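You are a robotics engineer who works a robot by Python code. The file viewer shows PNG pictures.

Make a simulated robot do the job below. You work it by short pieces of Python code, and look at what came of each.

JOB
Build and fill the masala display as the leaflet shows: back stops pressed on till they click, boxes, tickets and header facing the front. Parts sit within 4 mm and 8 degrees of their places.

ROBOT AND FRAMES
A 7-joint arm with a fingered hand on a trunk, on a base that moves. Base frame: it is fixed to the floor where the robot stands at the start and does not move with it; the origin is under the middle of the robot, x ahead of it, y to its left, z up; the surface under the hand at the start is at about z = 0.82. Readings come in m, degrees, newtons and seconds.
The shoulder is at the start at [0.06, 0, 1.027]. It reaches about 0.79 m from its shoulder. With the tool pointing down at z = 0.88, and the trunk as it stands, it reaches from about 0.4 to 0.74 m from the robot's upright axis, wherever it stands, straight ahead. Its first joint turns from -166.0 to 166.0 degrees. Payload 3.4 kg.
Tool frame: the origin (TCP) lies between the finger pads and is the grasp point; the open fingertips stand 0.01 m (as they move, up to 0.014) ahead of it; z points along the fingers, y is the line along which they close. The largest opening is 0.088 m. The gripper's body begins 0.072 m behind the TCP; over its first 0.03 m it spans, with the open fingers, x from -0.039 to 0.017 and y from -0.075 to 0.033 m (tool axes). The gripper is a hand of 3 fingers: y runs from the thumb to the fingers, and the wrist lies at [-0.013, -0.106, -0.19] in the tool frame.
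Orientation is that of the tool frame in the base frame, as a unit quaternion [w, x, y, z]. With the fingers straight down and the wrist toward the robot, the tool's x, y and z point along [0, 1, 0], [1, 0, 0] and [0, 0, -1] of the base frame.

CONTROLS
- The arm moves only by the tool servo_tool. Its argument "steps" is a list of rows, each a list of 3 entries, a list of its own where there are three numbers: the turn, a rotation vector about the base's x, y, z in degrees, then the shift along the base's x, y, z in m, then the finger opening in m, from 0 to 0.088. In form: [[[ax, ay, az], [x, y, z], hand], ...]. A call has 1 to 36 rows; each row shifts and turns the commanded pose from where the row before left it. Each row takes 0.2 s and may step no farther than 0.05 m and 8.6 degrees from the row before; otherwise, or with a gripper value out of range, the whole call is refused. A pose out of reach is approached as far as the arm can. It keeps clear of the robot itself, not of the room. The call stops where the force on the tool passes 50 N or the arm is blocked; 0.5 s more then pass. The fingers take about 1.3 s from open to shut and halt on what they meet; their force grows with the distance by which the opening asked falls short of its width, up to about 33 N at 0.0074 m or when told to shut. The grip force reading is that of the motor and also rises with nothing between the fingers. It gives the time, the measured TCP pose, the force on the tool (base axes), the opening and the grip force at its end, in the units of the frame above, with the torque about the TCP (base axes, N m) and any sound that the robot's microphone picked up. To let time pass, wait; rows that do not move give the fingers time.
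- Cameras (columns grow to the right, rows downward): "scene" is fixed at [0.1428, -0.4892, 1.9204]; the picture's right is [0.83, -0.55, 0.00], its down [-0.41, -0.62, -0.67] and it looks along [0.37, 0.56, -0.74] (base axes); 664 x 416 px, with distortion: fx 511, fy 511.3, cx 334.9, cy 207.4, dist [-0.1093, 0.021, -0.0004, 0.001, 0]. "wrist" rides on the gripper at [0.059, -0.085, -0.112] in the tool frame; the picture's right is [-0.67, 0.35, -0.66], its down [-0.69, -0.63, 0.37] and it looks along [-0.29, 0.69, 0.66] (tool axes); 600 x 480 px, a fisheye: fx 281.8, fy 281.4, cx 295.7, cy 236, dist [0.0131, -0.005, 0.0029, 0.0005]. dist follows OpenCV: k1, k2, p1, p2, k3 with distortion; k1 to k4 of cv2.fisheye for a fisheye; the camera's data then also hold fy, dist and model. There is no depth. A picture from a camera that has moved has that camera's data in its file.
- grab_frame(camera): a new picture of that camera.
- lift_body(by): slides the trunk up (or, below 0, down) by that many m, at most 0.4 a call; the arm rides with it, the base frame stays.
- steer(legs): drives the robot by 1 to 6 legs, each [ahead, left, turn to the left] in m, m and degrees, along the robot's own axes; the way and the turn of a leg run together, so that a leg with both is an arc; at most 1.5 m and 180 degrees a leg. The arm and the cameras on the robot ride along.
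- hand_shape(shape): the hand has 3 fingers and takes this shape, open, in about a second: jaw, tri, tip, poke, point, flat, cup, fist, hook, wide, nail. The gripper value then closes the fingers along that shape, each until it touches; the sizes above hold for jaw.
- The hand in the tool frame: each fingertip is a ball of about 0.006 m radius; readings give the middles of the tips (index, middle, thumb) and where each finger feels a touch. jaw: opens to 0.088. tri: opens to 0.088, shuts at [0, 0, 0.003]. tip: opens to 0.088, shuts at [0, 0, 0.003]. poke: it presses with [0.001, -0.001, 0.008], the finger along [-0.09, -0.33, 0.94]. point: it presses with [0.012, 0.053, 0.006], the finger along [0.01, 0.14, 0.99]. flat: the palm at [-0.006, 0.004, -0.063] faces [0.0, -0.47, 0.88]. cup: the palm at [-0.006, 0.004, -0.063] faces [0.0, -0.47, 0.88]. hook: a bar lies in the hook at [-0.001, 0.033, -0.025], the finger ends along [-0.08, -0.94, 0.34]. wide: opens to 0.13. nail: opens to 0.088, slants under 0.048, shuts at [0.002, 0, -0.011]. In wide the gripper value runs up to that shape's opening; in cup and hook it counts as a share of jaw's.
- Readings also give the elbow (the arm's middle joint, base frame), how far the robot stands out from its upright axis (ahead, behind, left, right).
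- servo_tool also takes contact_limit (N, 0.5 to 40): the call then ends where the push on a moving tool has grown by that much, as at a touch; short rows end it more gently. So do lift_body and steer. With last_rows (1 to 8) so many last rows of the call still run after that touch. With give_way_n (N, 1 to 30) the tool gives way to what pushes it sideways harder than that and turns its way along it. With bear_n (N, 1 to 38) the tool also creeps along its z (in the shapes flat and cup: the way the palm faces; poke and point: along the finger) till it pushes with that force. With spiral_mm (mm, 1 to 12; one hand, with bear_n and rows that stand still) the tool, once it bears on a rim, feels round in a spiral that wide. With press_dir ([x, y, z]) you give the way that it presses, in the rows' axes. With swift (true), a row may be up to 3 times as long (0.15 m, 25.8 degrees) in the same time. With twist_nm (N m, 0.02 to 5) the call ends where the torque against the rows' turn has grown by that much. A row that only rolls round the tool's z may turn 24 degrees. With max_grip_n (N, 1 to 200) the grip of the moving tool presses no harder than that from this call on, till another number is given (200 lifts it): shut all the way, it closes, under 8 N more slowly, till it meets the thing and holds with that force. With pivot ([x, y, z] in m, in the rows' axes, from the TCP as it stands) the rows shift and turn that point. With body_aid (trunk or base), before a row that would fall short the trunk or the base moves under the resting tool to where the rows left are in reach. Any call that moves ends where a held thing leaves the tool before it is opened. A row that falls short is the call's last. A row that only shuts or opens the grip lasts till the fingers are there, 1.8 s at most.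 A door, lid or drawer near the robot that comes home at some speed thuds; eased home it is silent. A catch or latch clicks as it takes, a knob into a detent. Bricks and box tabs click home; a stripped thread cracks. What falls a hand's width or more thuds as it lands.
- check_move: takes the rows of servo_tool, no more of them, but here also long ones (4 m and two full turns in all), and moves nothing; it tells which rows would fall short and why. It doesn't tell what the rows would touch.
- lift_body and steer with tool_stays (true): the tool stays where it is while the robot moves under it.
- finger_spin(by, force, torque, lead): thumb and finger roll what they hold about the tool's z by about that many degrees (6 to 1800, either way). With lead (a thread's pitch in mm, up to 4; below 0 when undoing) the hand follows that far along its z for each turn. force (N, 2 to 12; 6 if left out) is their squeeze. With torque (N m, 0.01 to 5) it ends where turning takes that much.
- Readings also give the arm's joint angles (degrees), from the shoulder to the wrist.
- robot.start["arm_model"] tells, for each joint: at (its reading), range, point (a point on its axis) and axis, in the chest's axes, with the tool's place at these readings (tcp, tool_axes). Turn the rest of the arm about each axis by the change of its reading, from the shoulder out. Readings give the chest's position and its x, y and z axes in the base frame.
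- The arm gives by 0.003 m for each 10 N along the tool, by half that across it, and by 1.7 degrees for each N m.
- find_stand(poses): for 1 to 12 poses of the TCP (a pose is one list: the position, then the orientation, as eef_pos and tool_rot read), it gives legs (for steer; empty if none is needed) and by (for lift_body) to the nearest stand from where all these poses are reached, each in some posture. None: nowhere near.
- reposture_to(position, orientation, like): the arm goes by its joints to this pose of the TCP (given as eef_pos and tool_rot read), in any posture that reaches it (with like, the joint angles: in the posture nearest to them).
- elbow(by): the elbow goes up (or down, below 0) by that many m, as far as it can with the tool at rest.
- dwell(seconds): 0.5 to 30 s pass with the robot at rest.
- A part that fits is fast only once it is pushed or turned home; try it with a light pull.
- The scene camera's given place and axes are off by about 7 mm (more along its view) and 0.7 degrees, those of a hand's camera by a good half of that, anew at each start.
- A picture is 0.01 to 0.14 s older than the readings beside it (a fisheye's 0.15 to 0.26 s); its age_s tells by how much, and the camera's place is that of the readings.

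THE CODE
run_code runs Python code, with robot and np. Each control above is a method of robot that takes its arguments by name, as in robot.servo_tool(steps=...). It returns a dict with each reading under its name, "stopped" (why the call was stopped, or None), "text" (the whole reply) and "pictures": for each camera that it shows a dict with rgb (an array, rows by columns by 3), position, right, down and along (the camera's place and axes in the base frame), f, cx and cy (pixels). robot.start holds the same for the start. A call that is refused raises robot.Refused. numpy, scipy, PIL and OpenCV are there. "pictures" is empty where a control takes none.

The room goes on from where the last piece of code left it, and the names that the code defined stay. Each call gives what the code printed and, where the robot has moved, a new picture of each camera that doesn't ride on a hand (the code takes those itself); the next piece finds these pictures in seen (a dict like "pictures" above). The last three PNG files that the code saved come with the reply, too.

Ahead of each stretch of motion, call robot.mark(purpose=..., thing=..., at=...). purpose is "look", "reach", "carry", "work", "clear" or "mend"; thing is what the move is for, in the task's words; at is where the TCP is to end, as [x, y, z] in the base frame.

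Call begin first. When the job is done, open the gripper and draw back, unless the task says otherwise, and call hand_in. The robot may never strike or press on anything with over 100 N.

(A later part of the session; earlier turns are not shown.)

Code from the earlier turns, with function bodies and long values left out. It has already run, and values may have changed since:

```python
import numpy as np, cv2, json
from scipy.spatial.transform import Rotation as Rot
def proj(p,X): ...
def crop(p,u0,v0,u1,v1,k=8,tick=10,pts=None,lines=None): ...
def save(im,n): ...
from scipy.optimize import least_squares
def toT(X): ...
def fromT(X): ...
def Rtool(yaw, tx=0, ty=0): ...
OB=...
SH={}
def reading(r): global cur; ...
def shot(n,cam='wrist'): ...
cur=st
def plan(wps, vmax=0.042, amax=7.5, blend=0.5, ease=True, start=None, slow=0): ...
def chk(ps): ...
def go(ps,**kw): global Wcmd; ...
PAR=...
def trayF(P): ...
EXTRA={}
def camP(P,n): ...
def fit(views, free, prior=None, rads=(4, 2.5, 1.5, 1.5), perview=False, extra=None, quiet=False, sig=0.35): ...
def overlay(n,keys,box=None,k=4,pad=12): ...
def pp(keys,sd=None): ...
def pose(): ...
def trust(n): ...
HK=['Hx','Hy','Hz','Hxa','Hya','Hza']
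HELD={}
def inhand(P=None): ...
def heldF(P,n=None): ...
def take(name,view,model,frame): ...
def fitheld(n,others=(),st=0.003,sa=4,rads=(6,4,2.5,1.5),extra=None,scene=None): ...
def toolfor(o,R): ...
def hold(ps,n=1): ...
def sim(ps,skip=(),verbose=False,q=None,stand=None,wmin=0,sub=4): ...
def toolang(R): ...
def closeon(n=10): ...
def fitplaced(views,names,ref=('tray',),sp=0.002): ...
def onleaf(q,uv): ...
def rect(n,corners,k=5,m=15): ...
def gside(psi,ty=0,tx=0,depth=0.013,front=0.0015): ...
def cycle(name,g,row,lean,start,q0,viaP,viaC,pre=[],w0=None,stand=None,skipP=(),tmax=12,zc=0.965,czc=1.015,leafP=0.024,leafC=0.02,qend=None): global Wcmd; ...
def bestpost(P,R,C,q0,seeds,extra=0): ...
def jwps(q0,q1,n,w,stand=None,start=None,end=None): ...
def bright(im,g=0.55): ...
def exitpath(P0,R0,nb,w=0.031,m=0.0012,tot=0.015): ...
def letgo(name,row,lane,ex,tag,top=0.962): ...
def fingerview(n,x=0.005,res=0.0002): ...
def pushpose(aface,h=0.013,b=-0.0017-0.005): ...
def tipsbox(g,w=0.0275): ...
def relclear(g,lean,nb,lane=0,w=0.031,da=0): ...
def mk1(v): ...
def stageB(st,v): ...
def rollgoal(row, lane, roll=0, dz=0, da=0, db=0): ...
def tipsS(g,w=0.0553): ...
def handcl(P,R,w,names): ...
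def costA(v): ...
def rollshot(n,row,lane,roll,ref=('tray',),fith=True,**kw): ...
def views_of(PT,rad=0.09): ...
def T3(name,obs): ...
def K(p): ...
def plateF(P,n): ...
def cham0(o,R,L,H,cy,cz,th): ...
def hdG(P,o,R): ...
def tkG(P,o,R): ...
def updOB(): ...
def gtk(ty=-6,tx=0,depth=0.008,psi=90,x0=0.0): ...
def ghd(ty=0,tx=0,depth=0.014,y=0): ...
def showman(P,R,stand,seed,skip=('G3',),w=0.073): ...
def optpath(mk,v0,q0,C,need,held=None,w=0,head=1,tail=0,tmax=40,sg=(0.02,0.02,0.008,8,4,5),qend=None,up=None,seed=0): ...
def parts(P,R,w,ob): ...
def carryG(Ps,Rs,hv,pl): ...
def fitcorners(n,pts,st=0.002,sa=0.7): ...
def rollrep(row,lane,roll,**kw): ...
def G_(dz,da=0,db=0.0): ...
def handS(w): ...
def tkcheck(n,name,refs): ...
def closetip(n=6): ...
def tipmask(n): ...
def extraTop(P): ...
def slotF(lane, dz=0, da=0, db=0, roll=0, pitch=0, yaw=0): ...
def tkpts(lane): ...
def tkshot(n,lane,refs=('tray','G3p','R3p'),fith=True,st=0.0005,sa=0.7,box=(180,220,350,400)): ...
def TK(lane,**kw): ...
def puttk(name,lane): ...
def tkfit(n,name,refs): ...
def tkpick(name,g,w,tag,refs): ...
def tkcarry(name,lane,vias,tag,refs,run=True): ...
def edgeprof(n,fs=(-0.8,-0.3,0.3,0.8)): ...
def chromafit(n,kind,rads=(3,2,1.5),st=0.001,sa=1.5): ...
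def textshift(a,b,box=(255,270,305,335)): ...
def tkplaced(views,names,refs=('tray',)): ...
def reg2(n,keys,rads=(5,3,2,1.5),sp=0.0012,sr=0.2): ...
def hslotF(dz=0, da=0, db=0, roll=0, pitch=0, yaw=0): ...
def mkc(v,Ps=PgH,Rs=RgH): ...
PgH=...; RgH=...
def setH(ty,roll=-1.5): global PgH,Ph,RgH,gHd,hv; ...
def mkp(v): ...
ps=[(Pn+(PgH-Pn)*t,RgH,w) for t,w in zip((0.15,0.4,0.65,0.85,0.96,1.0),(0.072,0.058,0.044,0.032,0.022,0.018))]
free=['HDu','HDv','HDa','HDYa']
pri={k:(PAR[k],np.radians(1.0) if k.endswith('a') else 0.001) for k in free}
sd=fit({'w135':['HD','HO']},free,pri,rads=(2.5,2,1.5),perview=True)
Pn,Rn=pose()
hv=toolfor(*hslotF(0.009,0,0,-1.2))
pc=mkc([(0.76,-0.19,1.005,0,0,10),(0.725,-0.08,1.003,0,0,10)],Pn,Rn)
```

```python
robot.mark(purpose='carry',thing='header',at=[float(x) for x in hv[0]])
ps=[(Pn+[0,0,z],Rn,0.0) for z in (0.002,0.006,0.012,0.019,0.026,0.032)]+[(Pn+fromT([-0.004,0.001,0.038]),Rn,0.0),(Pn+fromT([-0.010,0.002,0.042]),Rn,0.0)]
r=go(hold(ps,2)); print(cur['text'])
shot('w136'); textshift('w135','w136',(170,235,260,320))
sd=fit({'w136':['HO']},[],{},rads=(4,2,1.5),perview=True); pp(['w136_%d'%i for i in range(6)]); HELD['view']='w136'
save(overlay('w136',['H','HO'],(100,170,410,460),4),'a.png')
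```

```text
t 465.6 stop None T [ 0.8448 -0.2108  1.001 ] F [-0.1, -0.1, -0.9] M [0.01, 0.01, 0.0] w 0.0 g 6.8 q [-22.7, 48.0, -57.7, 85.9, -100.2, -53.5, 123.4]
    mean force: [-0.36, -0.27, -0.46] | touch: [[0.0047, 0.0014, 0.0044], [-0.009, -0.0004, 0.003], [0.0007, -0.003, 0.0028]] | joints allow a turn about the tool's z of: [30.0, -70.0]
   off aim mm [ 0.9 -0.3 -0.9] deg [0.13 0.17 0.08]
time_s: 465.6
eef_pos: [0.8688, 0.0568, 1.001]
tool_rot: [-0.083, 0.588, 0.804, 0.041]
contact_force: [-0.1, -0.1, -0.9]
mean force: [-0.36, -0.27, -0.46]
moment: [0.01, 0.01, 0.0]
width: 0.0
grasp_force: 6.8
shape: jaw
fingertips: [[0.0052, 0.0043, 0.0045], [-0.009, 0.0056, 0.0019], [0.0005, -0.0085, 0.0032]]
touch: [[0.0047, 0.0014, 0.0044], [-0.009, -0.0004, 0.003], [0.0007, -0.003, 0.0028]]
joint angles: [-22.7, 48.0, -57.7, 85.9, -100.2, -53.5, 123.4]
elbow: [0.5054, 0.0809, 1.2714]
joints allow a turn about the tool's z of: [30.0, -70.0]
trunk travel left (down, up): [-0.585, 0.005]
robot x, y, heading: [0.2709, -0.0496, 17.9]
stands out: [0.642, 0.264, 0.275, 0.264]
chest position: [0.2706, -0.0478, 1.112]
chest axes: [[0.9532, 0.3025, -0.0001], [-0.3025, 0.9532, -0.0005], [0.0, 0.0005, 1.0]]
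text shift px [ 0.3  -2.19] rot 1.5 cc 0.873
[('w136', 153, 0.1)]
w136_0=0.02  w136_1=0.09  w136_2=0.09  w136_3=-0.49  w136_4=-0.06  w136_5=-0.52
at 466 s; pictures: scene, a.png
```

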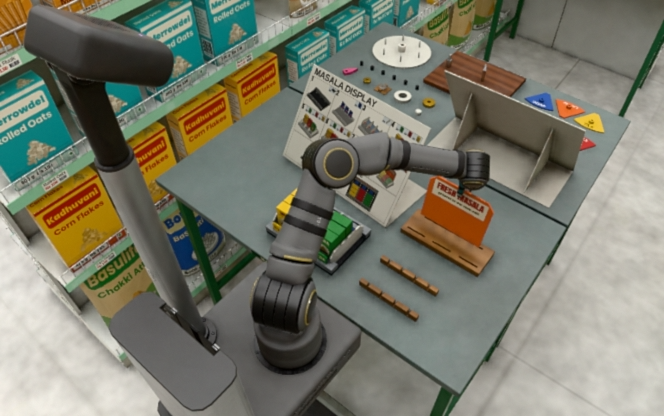

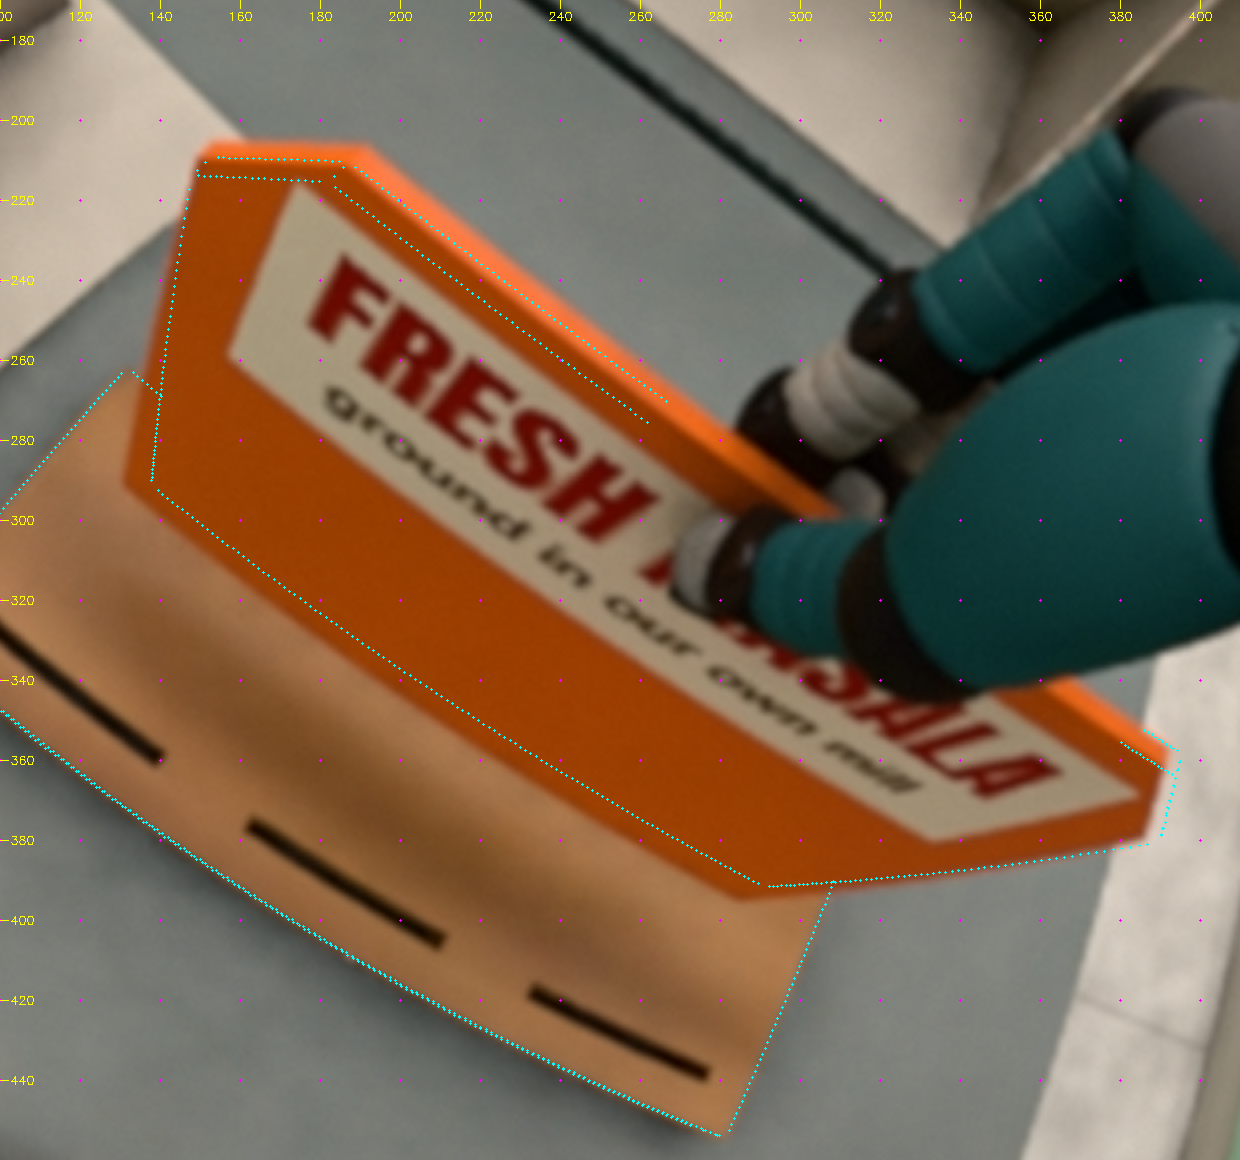

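```python
L_,H_,cy_,cz_,t_=[PAR[k] for k in ('hL','hH','hcy','hcz','ht')]
pts=np.array([(-t_/2,L_/2,0),(-t_/2,-L_/2,0),(-t_/2,L_/2,H_-cz_),(-t_/2,L_/2-cy_,H_),(-t_/2,-L_/2,H_-cz_),(t_/2,L_/2-cy_,H_)])
o,R=heldF(PAR,'w136'); print(np.round(proj(camP(PAR,'w136'),o+pts@R.T),1))
uv=np.array([(131,291),(285,395),(149.5,209.5),(187,211),(386,379),(192,206)])
def rs(x):
    P=dict(PAR); P.update(zip(HK,x)); o,R=heldF(P,'w136'); return np.r_[(proj(camP(P,'w136'),o+pts@R.T)-uv).ravel(),(x-x0)/np.array([.01,.01,.002,.1,.1,.1])]
x0=np.array([PAR[k] for k in HK]); s=least_squares(rs,x0,x_scale=0.001); print(np.round(s.fun,1)); PAR.update(zip(HK,s.x))
fitheld('w136',rads=(2.5,2,1.5),st=0.002,sa=2); trust('w136')
save(overlay('w136',['H','HO'],(100,170,410,460),4),'a.png')
```

```text
[[137.8 291.2]
 [290.9 391.6]
 [147.9 213.8]
 [182.  215.3]
 [389.8 380.4]
 [187.  210.3]]
[ 0.1  0.5 -0.6 -0.6  0.6 -0.  -0.2 -0.2  0.6  0.3 -0.3  0.1  0.4 -0.5  0.5  0.3  0.5 -0. ]
[('w136', 275, 0.13)]
Hx=-22.40(0.15)  Hy=-6.25(0.09)  Hz=137.62(0.23)  Hxa=1.90(0.11)  Hya=2.92(0.06)  Hza=-0.10(0.07)
held origin T [ 0.834  -0.2085  0.8622] rot(T) [0.41 3.34 1.97]
at 466 s; pictures: a.png
```

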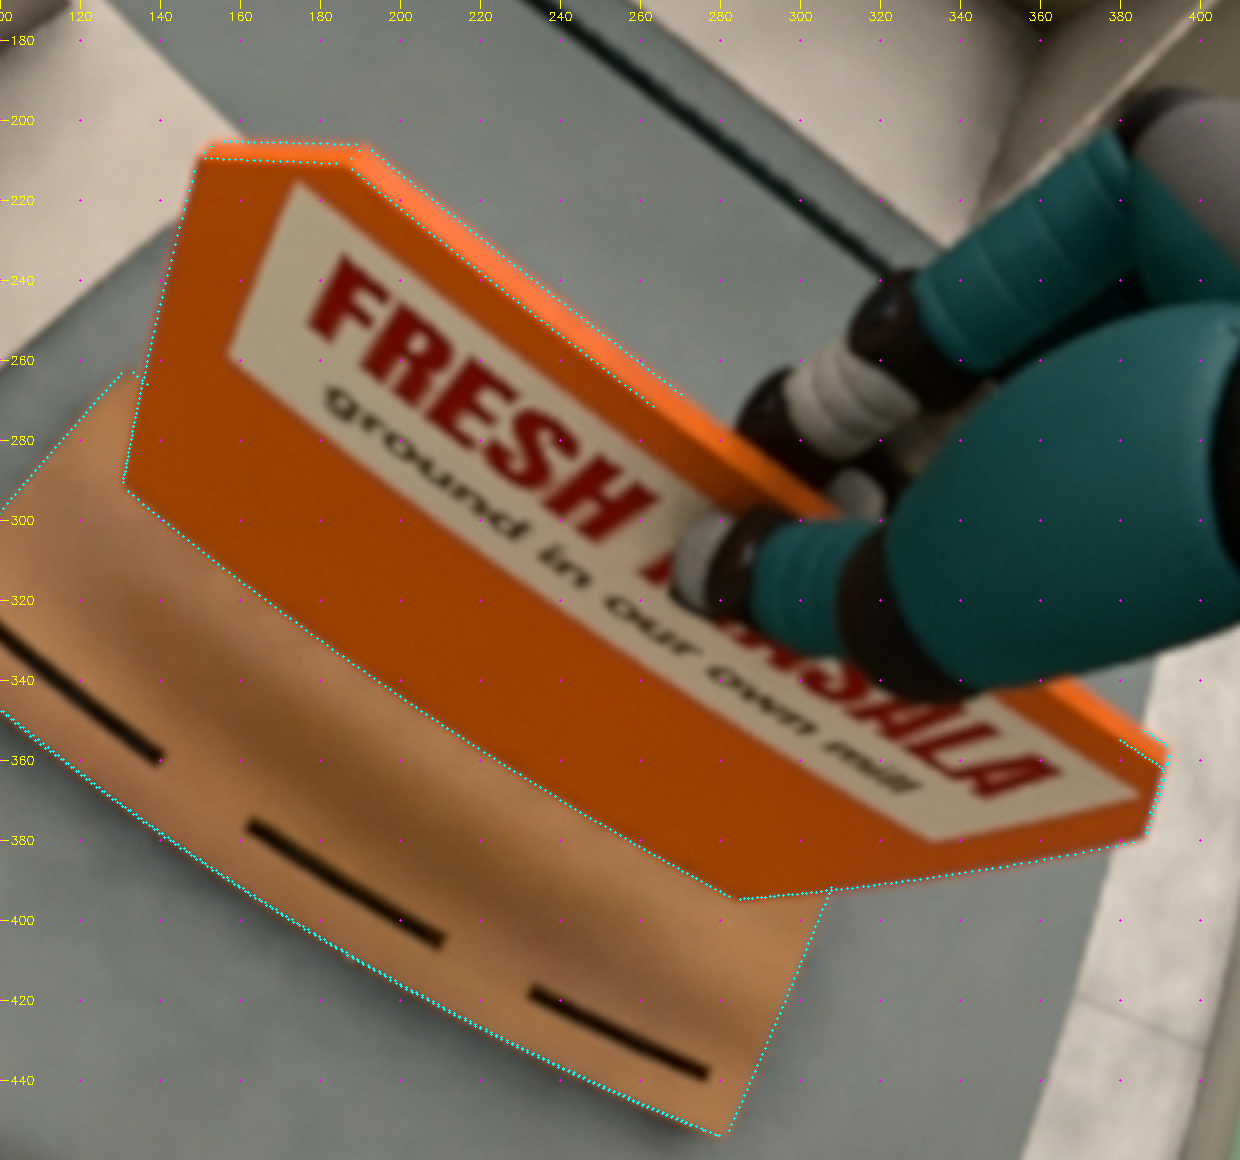

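```python
shot('w137'); textshift('w136','w137',(150,235,260,340))
Pn,Rn=pose(); hv=toolfor(*hslotF(0.010,0.002,0,-1.2)); print(np.round(toT(hv[0]),4),toolang(hv[1]))
a=toolang(hv[1])
def mkc2(v):
    wps=[(fromT(x[:3]),Rtool(*x[3:]),0.0) for x in v]+[(hv[0]+fromT([0.010,-0.02,0.008]),hv[1],0.0),(hv[0],hv[1],0.0)]
    return plan(wps,vmax=0.022,amax=6.0,blend=0.9,start=(Pn,Rn),slow=1)
pc=mkc2([(0.765,-0.185,1.008,0,0,8),(0.728,-0.08,1.008,*a)]); q=sim(pc,verbose=True); chk(pc)
```

```text
text shift px [ 0. -0.] rot 0.0 cc 1.0
[0.7104 0.0811 0.9993] [-0.0964  1.6381  7.2531]
[ 0.834 -0.208  1.002] [ -25.   46.  -59.   90. -100.  -52.  122.] 0.0001 [(0.022, 'H-HO'), (0.04, 'H-table')]
[ 0.814 -0.201  1.004] [ -29.   42.  -60.   97. -101.  -49.  119.] 0.0 [(0.025, 'H-HO'), (0.043, 'H-table')]
[ 0.794 -0.194  1.006] [ -34.   37.  -62.  103. -101.  -47.  117.] 0.0 [(0.027, 'H-HO'), (0.045, 'H-table')]
[ 0.777 -0.186  1.007] [ -39.   33.  -65.  109. -102.  -44.  115.] 0.0 [(0.029, 'H-HO'), (0.043, 'H-leaf')]
[ 0.764 -0.172  1.008] [ -44.   30.  -67.  113. -103.  -40.  115.] 0.0 [(0.033, 'H-HO'), (0.037, 'H-leaf')]
[ 0.755 -0.155  1.008] [ -50.   27.  -69.  117. -104.  -37.  116.] 0.0 [(0.033, 'H-leaf'), (0.038, 'H-HO')]
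[ 0.747 -0.135  1.008] [ -56.   24.  -71.  120. -105.  -33.  118.] 0.0 [(0.034, 'H-railB'), (0.037, 'H-leaf')]
[ 0.741 -0.115  1.008] [ -62.   22.  -73.  122. -106.  -29.  120.] 0.0 [(0.027, 'H-railB'), (0.038, 'H-d1')]
[ 0.734 -0.096  1.008] [ -69.   21.  -76.  124. -108.  -26.  124.] 0.0 [(0.024, 'H-railB'), (0.032, 'H-d1')]
[ 0.729 -0.075  1.008] [ -75.   21.  -78.  125. -109.  -24.  128.] 0.0 [(0.021, 'H-railB'), (0.03, 'H-d1')]
[ 0.727 -0.055  1.008] [ -80.   22.  -79.  125. -110.  -23.  132.] 0.0 [(0.02, 'H-railB'), (0.026, 'H-d1')]
[ 0.726 -0.034  1.008] [ -84.   24.  -80.  125. -111.  -22.  136.] 0.0 [(0.02, 'H-railB'), (0.024, 'H-d2')]
[ 0.724 -0.013  1.008] [ -87.   27.  -80.  124. -111.  -23.  141.] 0.0 [(0.019, 'H-railB'), (0.024, 'H-d2')]
[0.723 0.008 1.008] [ -90.   30.  -81.  123. -112.  -23.  146.] 0.0 [(0.019, 'H-railB'), (0.022, 'H-d1')]
[0.722 0.028 1.007] [ -92.   33.  -81.  121. -112.  -24.  150.] 0.0 [(0.018, 'H-railB'), (0.02, 'H-d3')]
[0.72  0.049 1.006] [ -94.   36.  -80.  120. -112.  -25.  155.] 0.0002 [(0.017, 'H-railB'), (0.018, 'H-d1')]
[0.717 0.063 1.004] [ -95.   38.  -80.  119. -113.  -25.  158.] 0.0001 [(0.015, 'H-d1'), (0.015, 'H-railB')]
[0.714 0.073 1.002] [ -97.   40.  -80.  119. -113.  -25.  160.] 0.0001 [(0.012, 'H-d1'), (0.012, 'H-d2')]
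[0.711 0.078 1.   ] [ -97.   40.  -80.  119. -113.  -25.  161.] 0.0 [(0.01, 'H-d2'), (0.011, 'H-d1')]
[0.71  0.081 0.999] [ -98.   41.  -80.  119. -113.  -25.  162.] 0.0 [(0.009, 'H-d2'), (0.009, 'H-d3')]
sim rows 20 err 0.0002 q [ -98.   41.  -80.  119. -113.  -25.  162.] mast 0.052 lim j7 10 dq 7 min|q6| 22 min|q2| 21 clear [(0.009, 'H-d2'), (0.009, 'H-d3'), (0.01, 'H-railB'), (0.011, 'H-d1')]
check: every row is in reach
fingertips at the last pose, as now bent (base frame): [[0.654, 0.3, 0.995], [0.66, 0.286, 0.994], [0.644, 0.292, 0.995]]
at 466 s; pictures: scene
```

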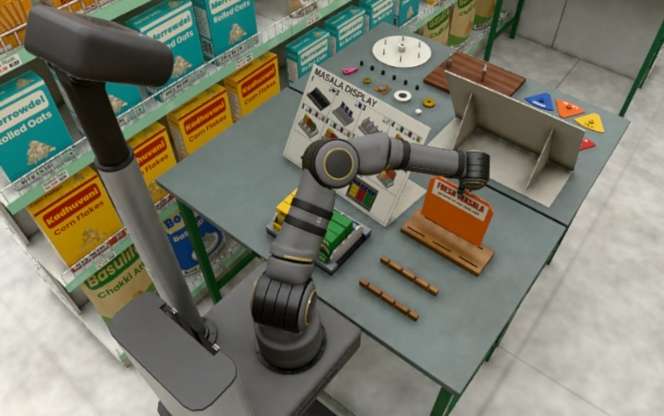

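```python
r=go(hold(pc,2)); print(cur['text'])
shot('w138'); shot('s138','scene'); textshift('w137','w138',(170,235,260,320))
HELD['view']='w138'
refs=['tray','R2p','Y2p','G2p','R1p','Y1p','G1p']
reg2('w138',refs)
save(overlay('w138',['H']+refs,(0,150,420,480),3),'a.png')
```

```text
t 470.5 stop None T [0.7096 0.0814 0.9982] F [1.0, 0.9, -0.6] M [0.02, 0.02, -0.02] w 0.0 g 6.5 q [-98.7, 42.1, -81.5, 119.3, -110.4, -26.8, 159.8]
    mean force: [-0.43, 0.43, -0.76] | touch: [[0.004, 0.0006, 0.0036], [-0.009, -0.0004, 0.0025], [0.0, -0.0032, 0.0031]] | joints allow a turn about the tool's z of: [10.0, -360.0]
   off aim mm [-0.8  0.4 -1.1] deg [-0.21 -0.02 -0.19]
time_s: 470.5
eef_pos: [0.651, 0.2939, 0.9982]
tool_rot: [-0.041, 0.591, 0.804, 0.048]
contact_force: [1.0, 0.9, -0.6]
mean force: [-0.43, 0.43, -0.76]
moment: [0.02, 0.02, -0.02]
width: 0.0
grasp_force: 6.5
shape: jaw
fingertips: [[0.0043, 0.0048, 0.0038], [-0.009, 0.0056, 0.0019], [0.0005, -0.0079, 0.0031]]
touch: [[0.004, 0.0006, 0.0036], [-0.009, -0.0004, 0.0025], [0.0, -0.0032, 0.0031]]
joint angles: [-98.7, 42.1, -81.5, 119.3, -110.4, -26.8, 159.8]
elbow: [0.2787, 0.1451, 1.3002]
joints allow a turn about the tool's z of: [10.0, -360.0]
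trunk travel left (down, up): [-0.585, 0.005]
robot x, y, heading: [0.2709, -0.0496, 17.9]
stands out: [0.505, 0.264, 0.275, 0.264]
chest position: [0.2701, -0.0485, 1.1122]
chest axes: [[0.9532, 0.3025, 0.0005], [-0.3025, 0.9532, -0.0011], [-0.0008, 0.0009, 1.0]]
text shift px [ 1.83 -2.72] rot 2.71 cc 0.947
[('w138', 751, 0.26)]
w138_0=0.05(0.06)  w138_1=-0.29(0.05)  w138_2=0.00(0.03)  w138_3=-0.03(0.11)  w138_4=0.88(0.13)  w138_5=-0.76(0.15)
at 471 s; pictures: scene, a.png
```

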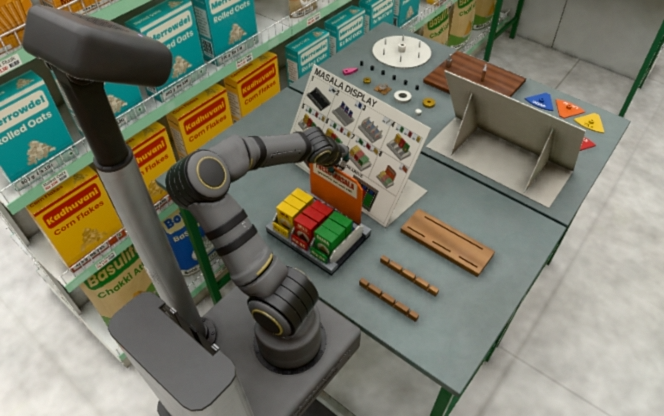

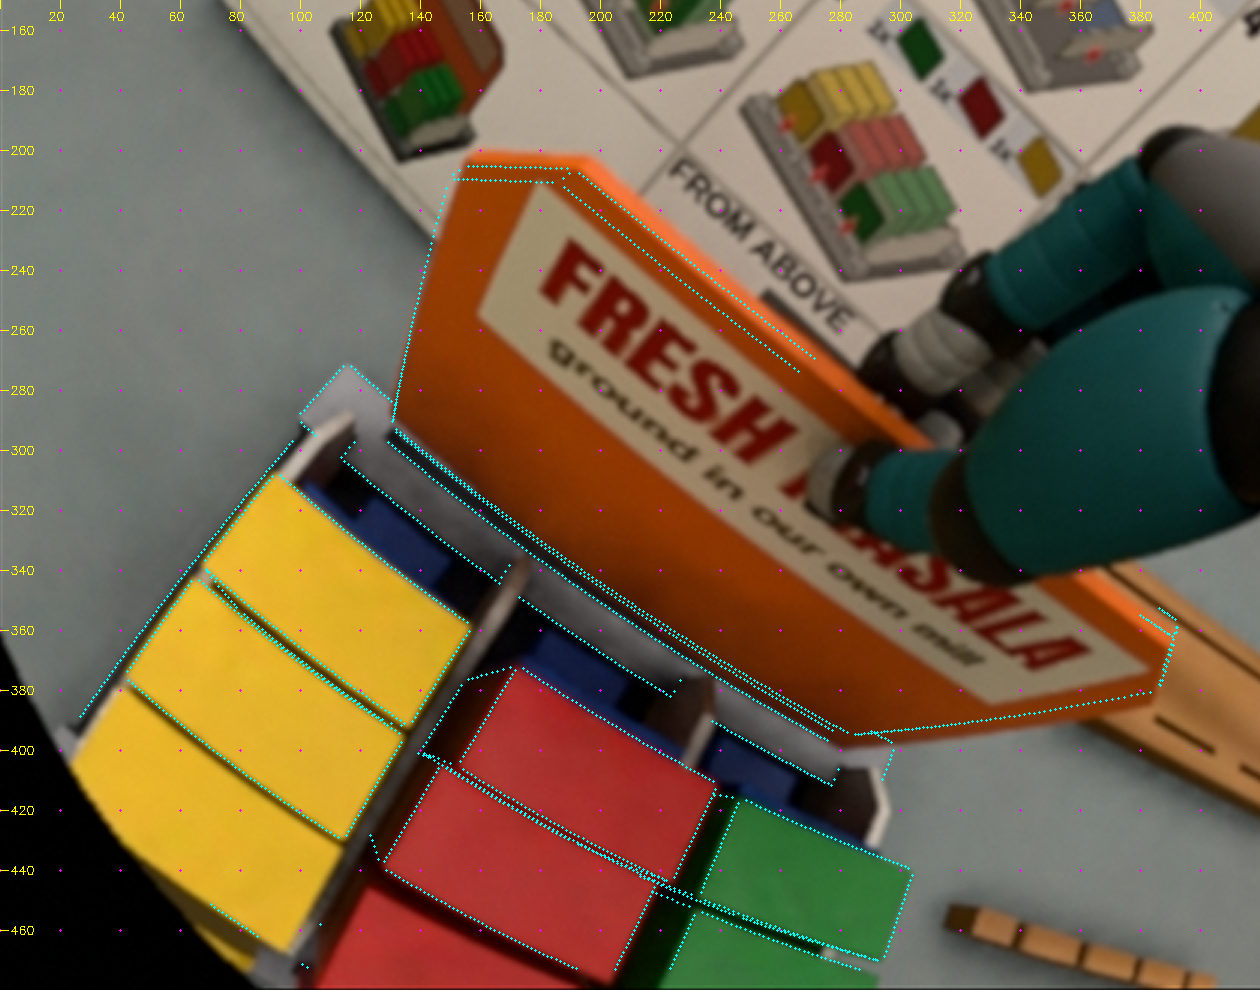

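```python
save(crop(SH['w138'],110,190,410,420,4,20),'a.png')
def cfit(n,uv,pts=pts):
    x0=np.array([PAR[k] for k in HK]); HELD['view']=n
    def rs(x):
        P=dict(PAR); P.update(zip(HK,x)); o,R=heldF(P,n); return np.r_[(proj(camP(P,n),o+pts@R.T)-uv).ravel(),(x-x0)/np.array([.01,.01,.002,.1,.1,.1])]
    s=least_squares(rs,x0,x_scale=0.001); print(np.round(s.fun,1)); PAR.update(zip(HK,s.x))
def hrep(n=None):
    o,R=heldF(PAR,n); to,tR=trayF(PAR)
    e=Rot.from_matrix(tR.T@R).as_euler('ZYX',degrees=True); print('header yaw,pitch,roll',np.round(e,2))
    for nm,y,z in (('left',1,0),('right',-1,0),('top',0,1)):
        x=(o+R@np.array([0,y*PAR['hL']/2,z*PAR['hH']])-to)@tR; print(' ',nm,'da %.2f b %.2f dz %.2f'%((x[0]-PAR['hdu'])*1000,x[1]*1000,(x[2]-PAR['Th'])*1000))
cfit('w138',np.array([(131,291),(280,399),(153.5,205),(192.5,207),(384.5,384),(197.5,202)]))
fitheld('w138',rads=(2.5,2,1.5),st=0.002,sa=2); hrep(); trust('w138')
chromafit('w138','O',rads=(2,1.5)); hrep()
save(overlay('w138',['H','tray'],(110,190,410,420),4),'b.png')
```

```text
[-0.9 -0.8  0.4  0.4  1.3  0.2 -0.5 -0.2  0.3 -0.2 -0.6  0.5  0.1 -0.3  0.   0.1  0.3 -0.4]
[('w138', 273, 0.18)]
Hx=-20.43(0.14)  Hy=-9.13(0.11)  Hz=137.49(0.23)  Hxa=2.78(0.10)  Hya=4.24(0.07)  Hza=-2.45(0.07)
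held origin T [0.7053 0.0786 0.8591] rot(T) [-2.44  0.97 -0.53]
header yaw,pitch,roll [-2.46  0.97 -0.53]
  left da 3.02 b 91.38 dz 10.37
  right da -4.59 b -86.67 dz 12.03
  top da 1.83 b 3.64 dz 161.50
[('w138', 281, 0.18)]
Hx=-20.30(0.14)  Hy=-8.83(0.10)  Hz=137.37(0.25)  Hxa=2.93(0.10)  Hya=4.05(0.07)  Hza=-2.35(0.07)
held origin T [0.7056 0.0787 0.8592] rot(T) [-2.34  0.79 -0.38]
header yaw,pitch,roll [-2.35  0.79 -0.38]
  left da 3.17 b 91.50 dz 10.74
  right da -4.14 b -86.56 dz 11.93
  top da 1.62 b 3.39 dz 161.65
at 471 s; pictures: a.png, b.png
```

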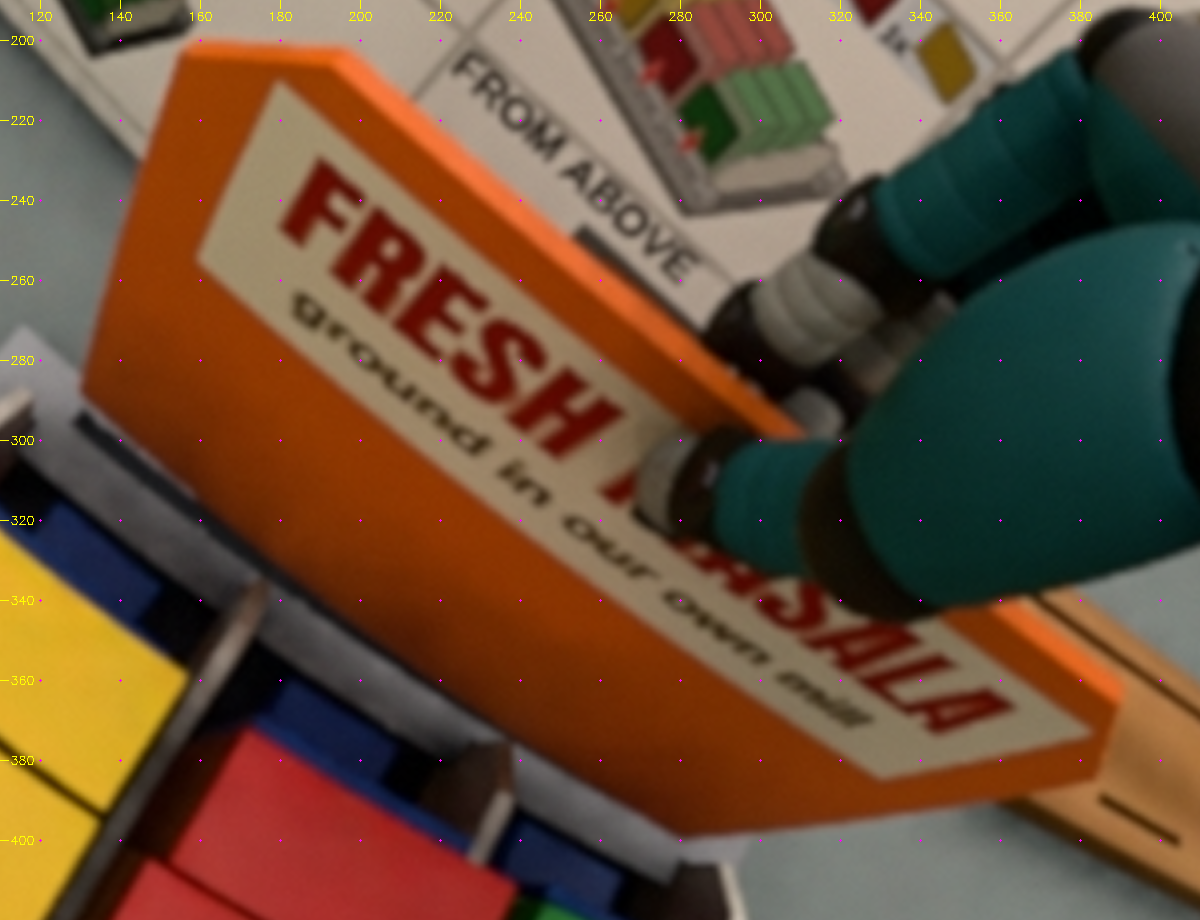

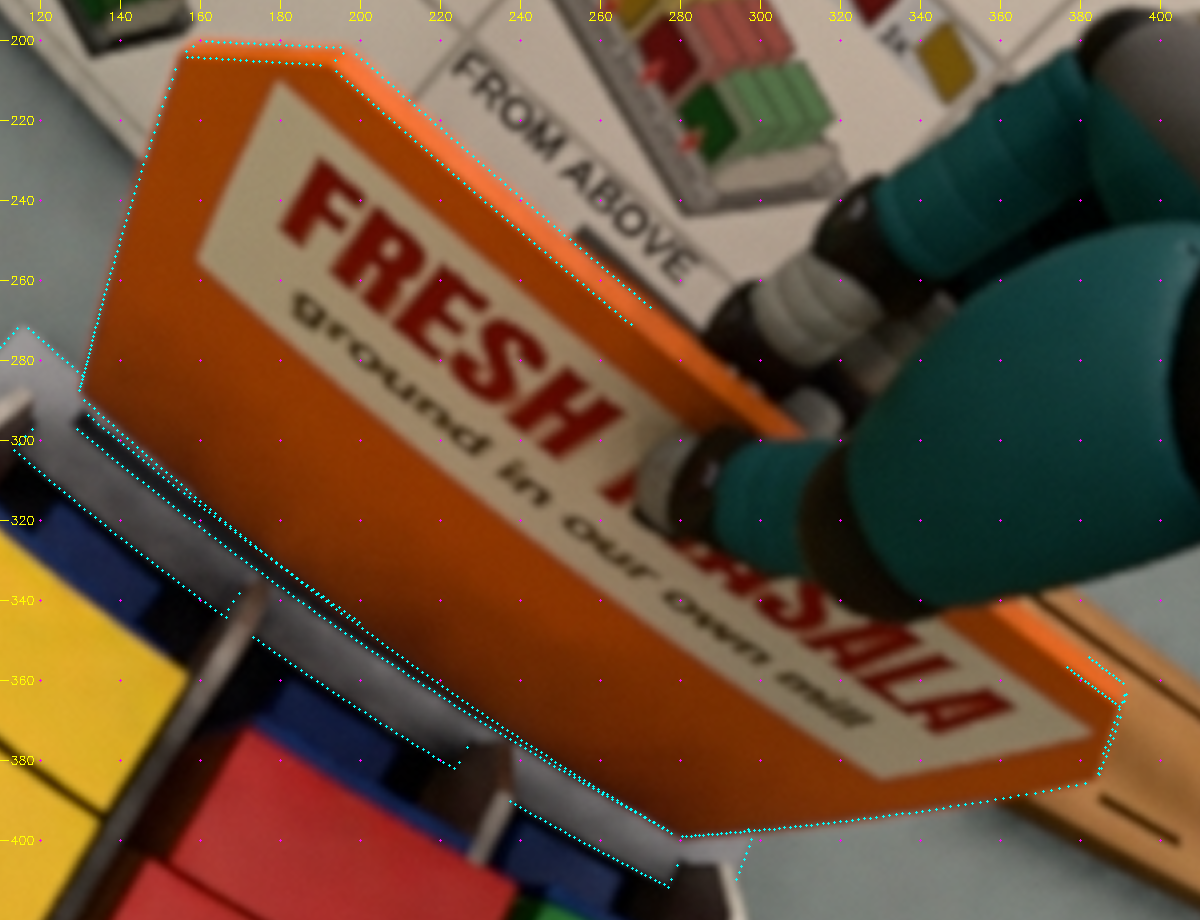

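```python
def hgo(dz,da,db,roll,pitch=0,yaw=0,n=4,holdn=2,**kw):
    Pt,Rt=toolfor(*hslotF(dz,da,db,roll,pitch,yaw)); Pn,Rn=pose(); rv=Rot.from_matrix(Rt@Rn.T).as_rotvec()
    print('move mm',np.round(toT(Pt-Pn)*1000,2),'deg',np.round(toT(np.degrees(rv)),2))
    ts=(1-np.cos(np.linspace(0,np.pi,n+1)[1:]))/2
    ps=[(Pn+(Pt-Pn)*t,Rot.from_rotvec(rv*t).as_matrix()@Rn,0.0) for t in ts]; sim(ps[-1:])
    return go(hold(ps,holdn),**kw)
def hlook(n,prev):
    shot(n); textshift(prev,n,(170,235,260,320)); HELD['view']=n
    reg2(n,refs); fitheld(n,rads=(3,2,1.5),st=0.002,sa=2); hrep(); chromafit(n,'O',rads=(2,1.5)); hrep(); trust(n)
    save(overlay(n,['H','tray'],(110,190,410,420),4),'b.png')
    save(np.hstack([crop(SH[n],115,270,175,330,10,10),crop(SH[n],245,360,305,420,10,10)]),'a.png')
r=hgo(0.003,0,-0.001,-1.5,0.3,n=5)
hlook('w139','w138')
```

```text
move mm [-0.83 -0.56 -6.07] deg [-1.13 -0.47  2.37]
sim rows 1 err 0.0002 q [ -97.   41.  -79.  120. -109.  -24.  156.] mast 0.052 lim j7 16 dq 4 min|q6| 24 min|q2| 41 clear [(0.003, 'H-railB'), (0.007, 'H-d2'), (0.007, 'H-d3'), (0.01, 'H-d1')]
t 472.0 stop None T [0.7103 0.0796 0.9924] F [0.5, 0.2, 0.4] M [0.03, 0.0, -0.01] w 0.0 g 7.3 q [-97.2, 39.7, -78.8, 120.0, -110.2, -24.1, 155.5]
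    mean force: [0.54, -0.31, -0.57] | touch: [[0.0045, 0.001, 0.0021], [-0.0097, 0.0, 0.0027], [0.0001, -0.003, 0.0025]] | joints allow a turn about the tool's z of: [10.0, -360.0]
   off aim mm [ 1.2 -2.   0.2] deg [-0.14  0.34  0.1 ]
text shift px [ 2.37 -3.88] rot 2.56 cc 0.95
[('w139', 687, 0.36)]
w139_0=-0.16(0.06)  w139_1=-0.11(0.06)  w139_2=-0.05(0.04)  w139_3=-1.65(0.10)  w139_4=1.51(0.13)  w139_5=-1.62(0.15)
[('w139', 211, 0.42)]
Hx=-18.97(0.26)  Hy=-10.66(0.13)  Hz=137.79(0.37)  Hxa=4.39(0.17)  Hya=5.29(0.10)  Hza=-2.34(0.11)
held origin T [0.704  0.0756 0.8524] rot(T) [ 0.03  1.85 -0.28]
header yaw,pitch,roll [ 0.02  1.85 -0.28]
  left da -2.10 b 88.45 dz 4.00
  right da -2.02 b -89.77 dz 4.87
  top da 2.80 b 0.07 dz 154.69
[('w139', 193, 0.45)]
Hx=-19.15(0.35)  Hy=-10.18(0.25)  Hz=137.49(0.51)  Hxa=4.54(0.22)  Hya=5.02(0.18)  Hza=-2.07(0.16)
held origin T [0.7045 0.0754 0.8527] rot(T) [ 0.32  1.6  -0.12]
header yaw,pitch,roll [ 0.31  1.6  -0.12]
  left da -2.07 b 88.25 dz 4.55
  right da -1.10 b -89.96 dz 4.93
  top da 2.61 b -0.51 dz 155.01
at 472 s; pictures: scene, b.png, a.png
```

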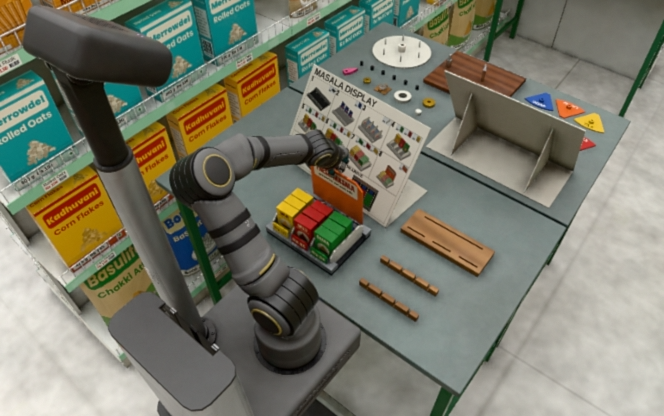

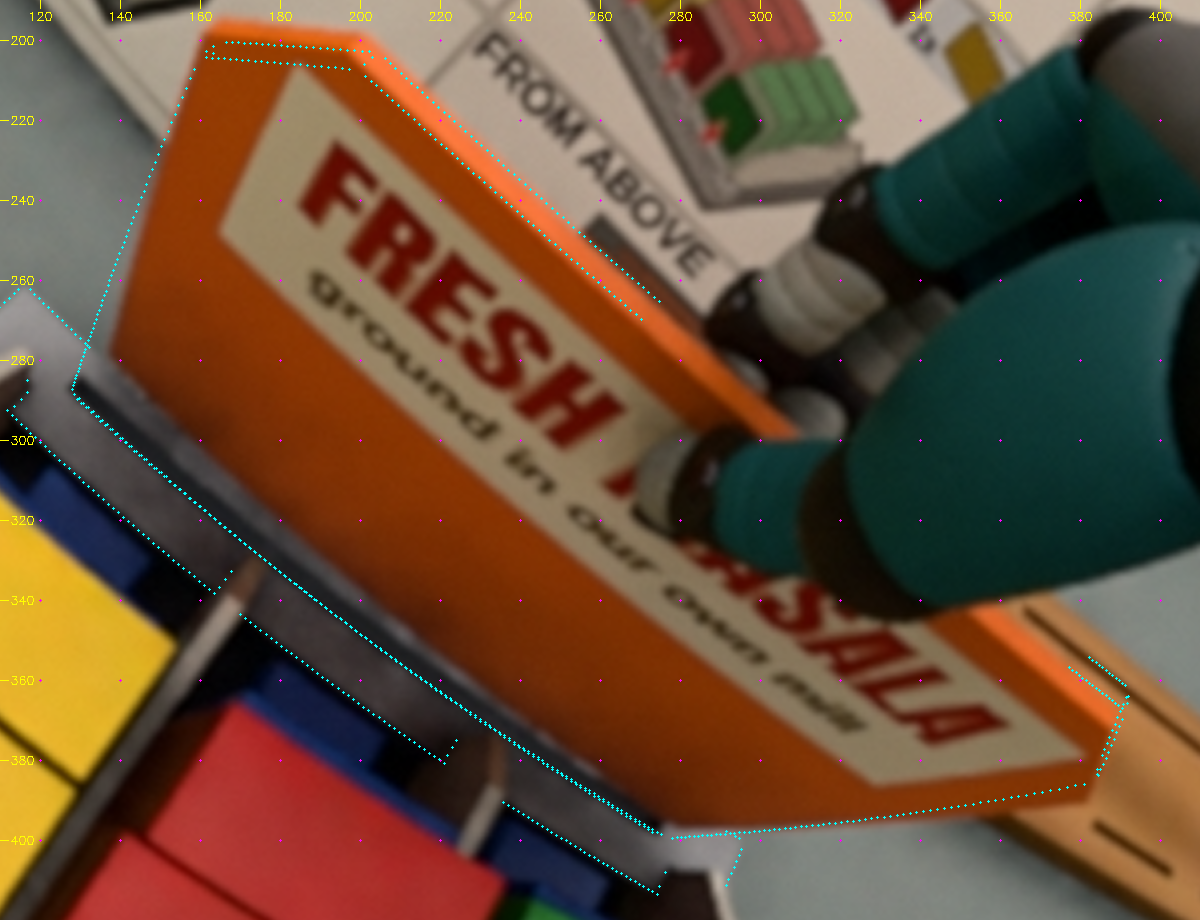

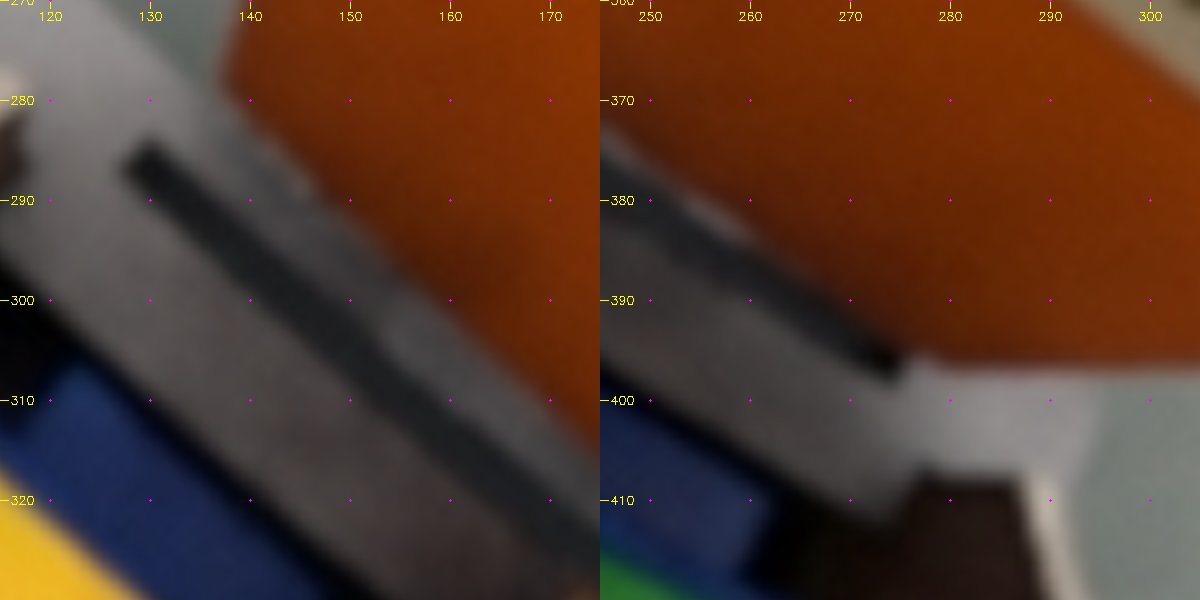

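```python
import time
print(cur['text'].split('shape')[1][:220])
shot('w140'); textshift('w139','w140',(170,235,260,320)); print(SH['w139'].get('age_s'),SH['w140'].get('age_s'))
r=reading(robot.dwell(seconds=1.0)); print(cur['text'].split('shape')[1][:220])
shot('w141'); textshift('w140','w141',(170,235,260,320))
save(np.hstack([crop(SH[n],115,260,175,320,7,10) for n in ('w139','w140','w141')]),'a.png')
save(crop(SH['w141'],110,185,410,420,4,20),'b.png')
```

```text
: jaw
fingertips: [[0.0046, 0.005, 0.0027], [-0.0098, 0.0042, 0.0023], [-0.0001, -0.0068, 0.0034]]
touch: [[0.0045, 0.001, 0.0021], [-0.0097, 0.0, 0.0027], [0.0001, -0.003, 0.0025]]
joint angles: [-97.2, 39.7, -78.8, 120
text shift px [0. 0.] rot -0.0 cc 1.0
0.188 0.188
t 473.0 stop None T [0.7102 0.0798 0.9925] F [-0.1, 0.5, -0.8] M [-0.03, 0.04, 0.01] w 0.0 g 6.5 q [-97.2, 39.7, -78.8, 120.0, -110.2, -24.1, 155.5]
    mean force: [0.11, -0.12, -0.42] | touch: [[0.0061, 0.001, 0.0035], [-0.009, 0.0, 0.0026], [0.0004, -0.0036, 0.0034]]
: jaw
fingertips: [[0.0046, 0.005, 0.0027], [-0.0098, 0.0042, 0.0023], [-0.0001, -0.0068, 0.0034]]
touch: [[0.0061, 0.001, 0.0035], [-0.009, 0.0, 0.0026], [0.0004, -0.0036, 0.0034]]
joint angles: [-97.2, 39.7, -78.8, 120
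text shift px [ 0.02 -0.16] rot 0.09 cc 0.998
at 473 s; pictures: scene, a.png, b.png
```

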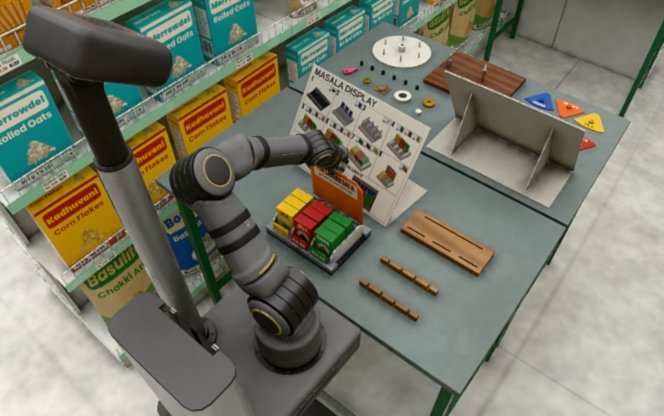

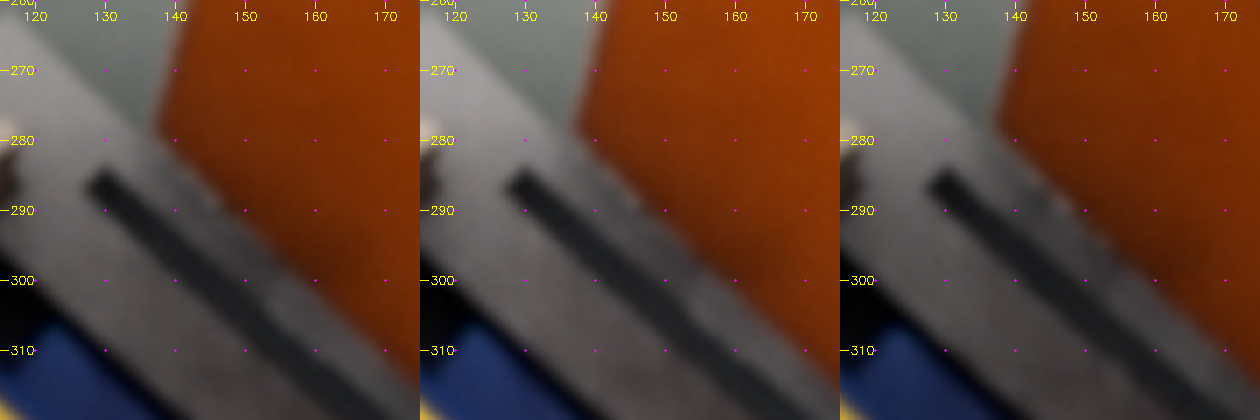

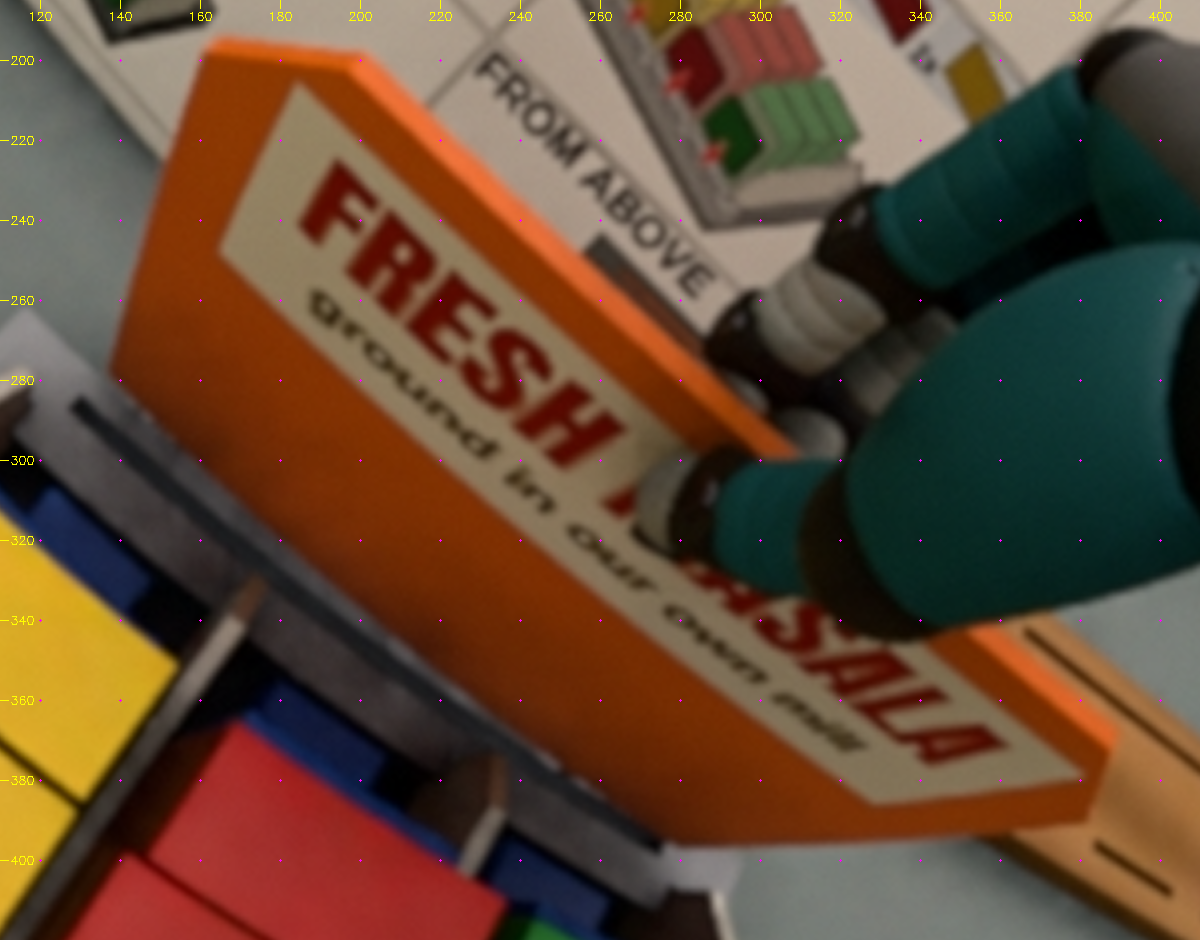

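```python
n='w141'; HELD['view']=n
reg2(n,refs)
cfit(n,np.array([(137,277.5),(279,396.5),(161,199),(197,203),(382,390),(202,198)]))
fitheld(n,rads=(2.5,2,1.5),st=0.002,sa=2); hrep()
reg2(n,refs); chromafit(n,'O',rads=(2,1.5)); hrep(); trust(n)
save(overlay(n,['H','tray'],(110,185,410,420),4),'b.png')
save(np.hstack([overlay(n,['H','tray'],(105,255,175,325),9),overlay(n,['H','tray'],(235,350,305,420),9)]),'a.png')
print(np.round(inhand()[0]*1000,1)); print(toolang(pose()[1]))
```

```text
[('w141', 689, 0.34)]
w141_0=-0.14(0.06)  w141_1=-0.10(0.06)  w141_2=-0.01(0.04)  w141_3=-1.67(0.10)  w141_4=1.44(0.13)  w141_5=-1.71(0.15)
[-0.1  1.   0.  -0.8  0.3 -0.6 -0.2 -0.3 -0.1  0.4  0.1  0.4 -0.   0.9 -0.1 -0.2 -0.7 -0.5]
[('w141', 281, 0.17)]
Hx=-19.51(0.14)  Hy=-1.62(0.10)  Hz=137.10(0.25)  Hxa=3.17(0.11)  Hya=1.04(0.07)  Hza=-5.38(0.07)
held origin T [0.713  0.0755 0.8533] rot(T) [-2.78 -2.56 -1.22]
header yaw,pitch,roll [-2.8  -2.56 -1.22]
  left da 11.30 b 88.24 dz 3.49
  right da 2.43 b -89.71 dz 7.28
  top da 0.30 b 2.79 dz 155.53
[('w141', 780, 0.35)]
w141_0=-0.17(0.06)  w141_1=-0.02(0.05)  w141_2=-0.01(0.03)  w141_3=-1.57(0.10)  w141_4=1.49(0.12)  w141_5=-1.84(0.14)
[('w141', 279, 0.15)]
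Hx=-19.41(0.14)  Hy=-1.45(0.10)  Hz=137.22(0.27)  Hxa=3.31(0.11)  Hya=0.94(0.07)  Hza=-5.35(0.07)
held origin T [0.7131 0.0756 0.8531] rot(T) [-2.75 -2.58 -1.09]
header yaw,pitch,roll [-2.77 -2.58 -1.09]
  left da 11.33 b 88.36 dz 3.46
  right da 2.56 b -89.61 dz 6.84
  top da 0.34 b 2.55 dz 155.30
[-19.4  -1.4 137.2]
[2.2787 1.9778 5.6906]
at 473 s; pictures: b.png, a.png
```

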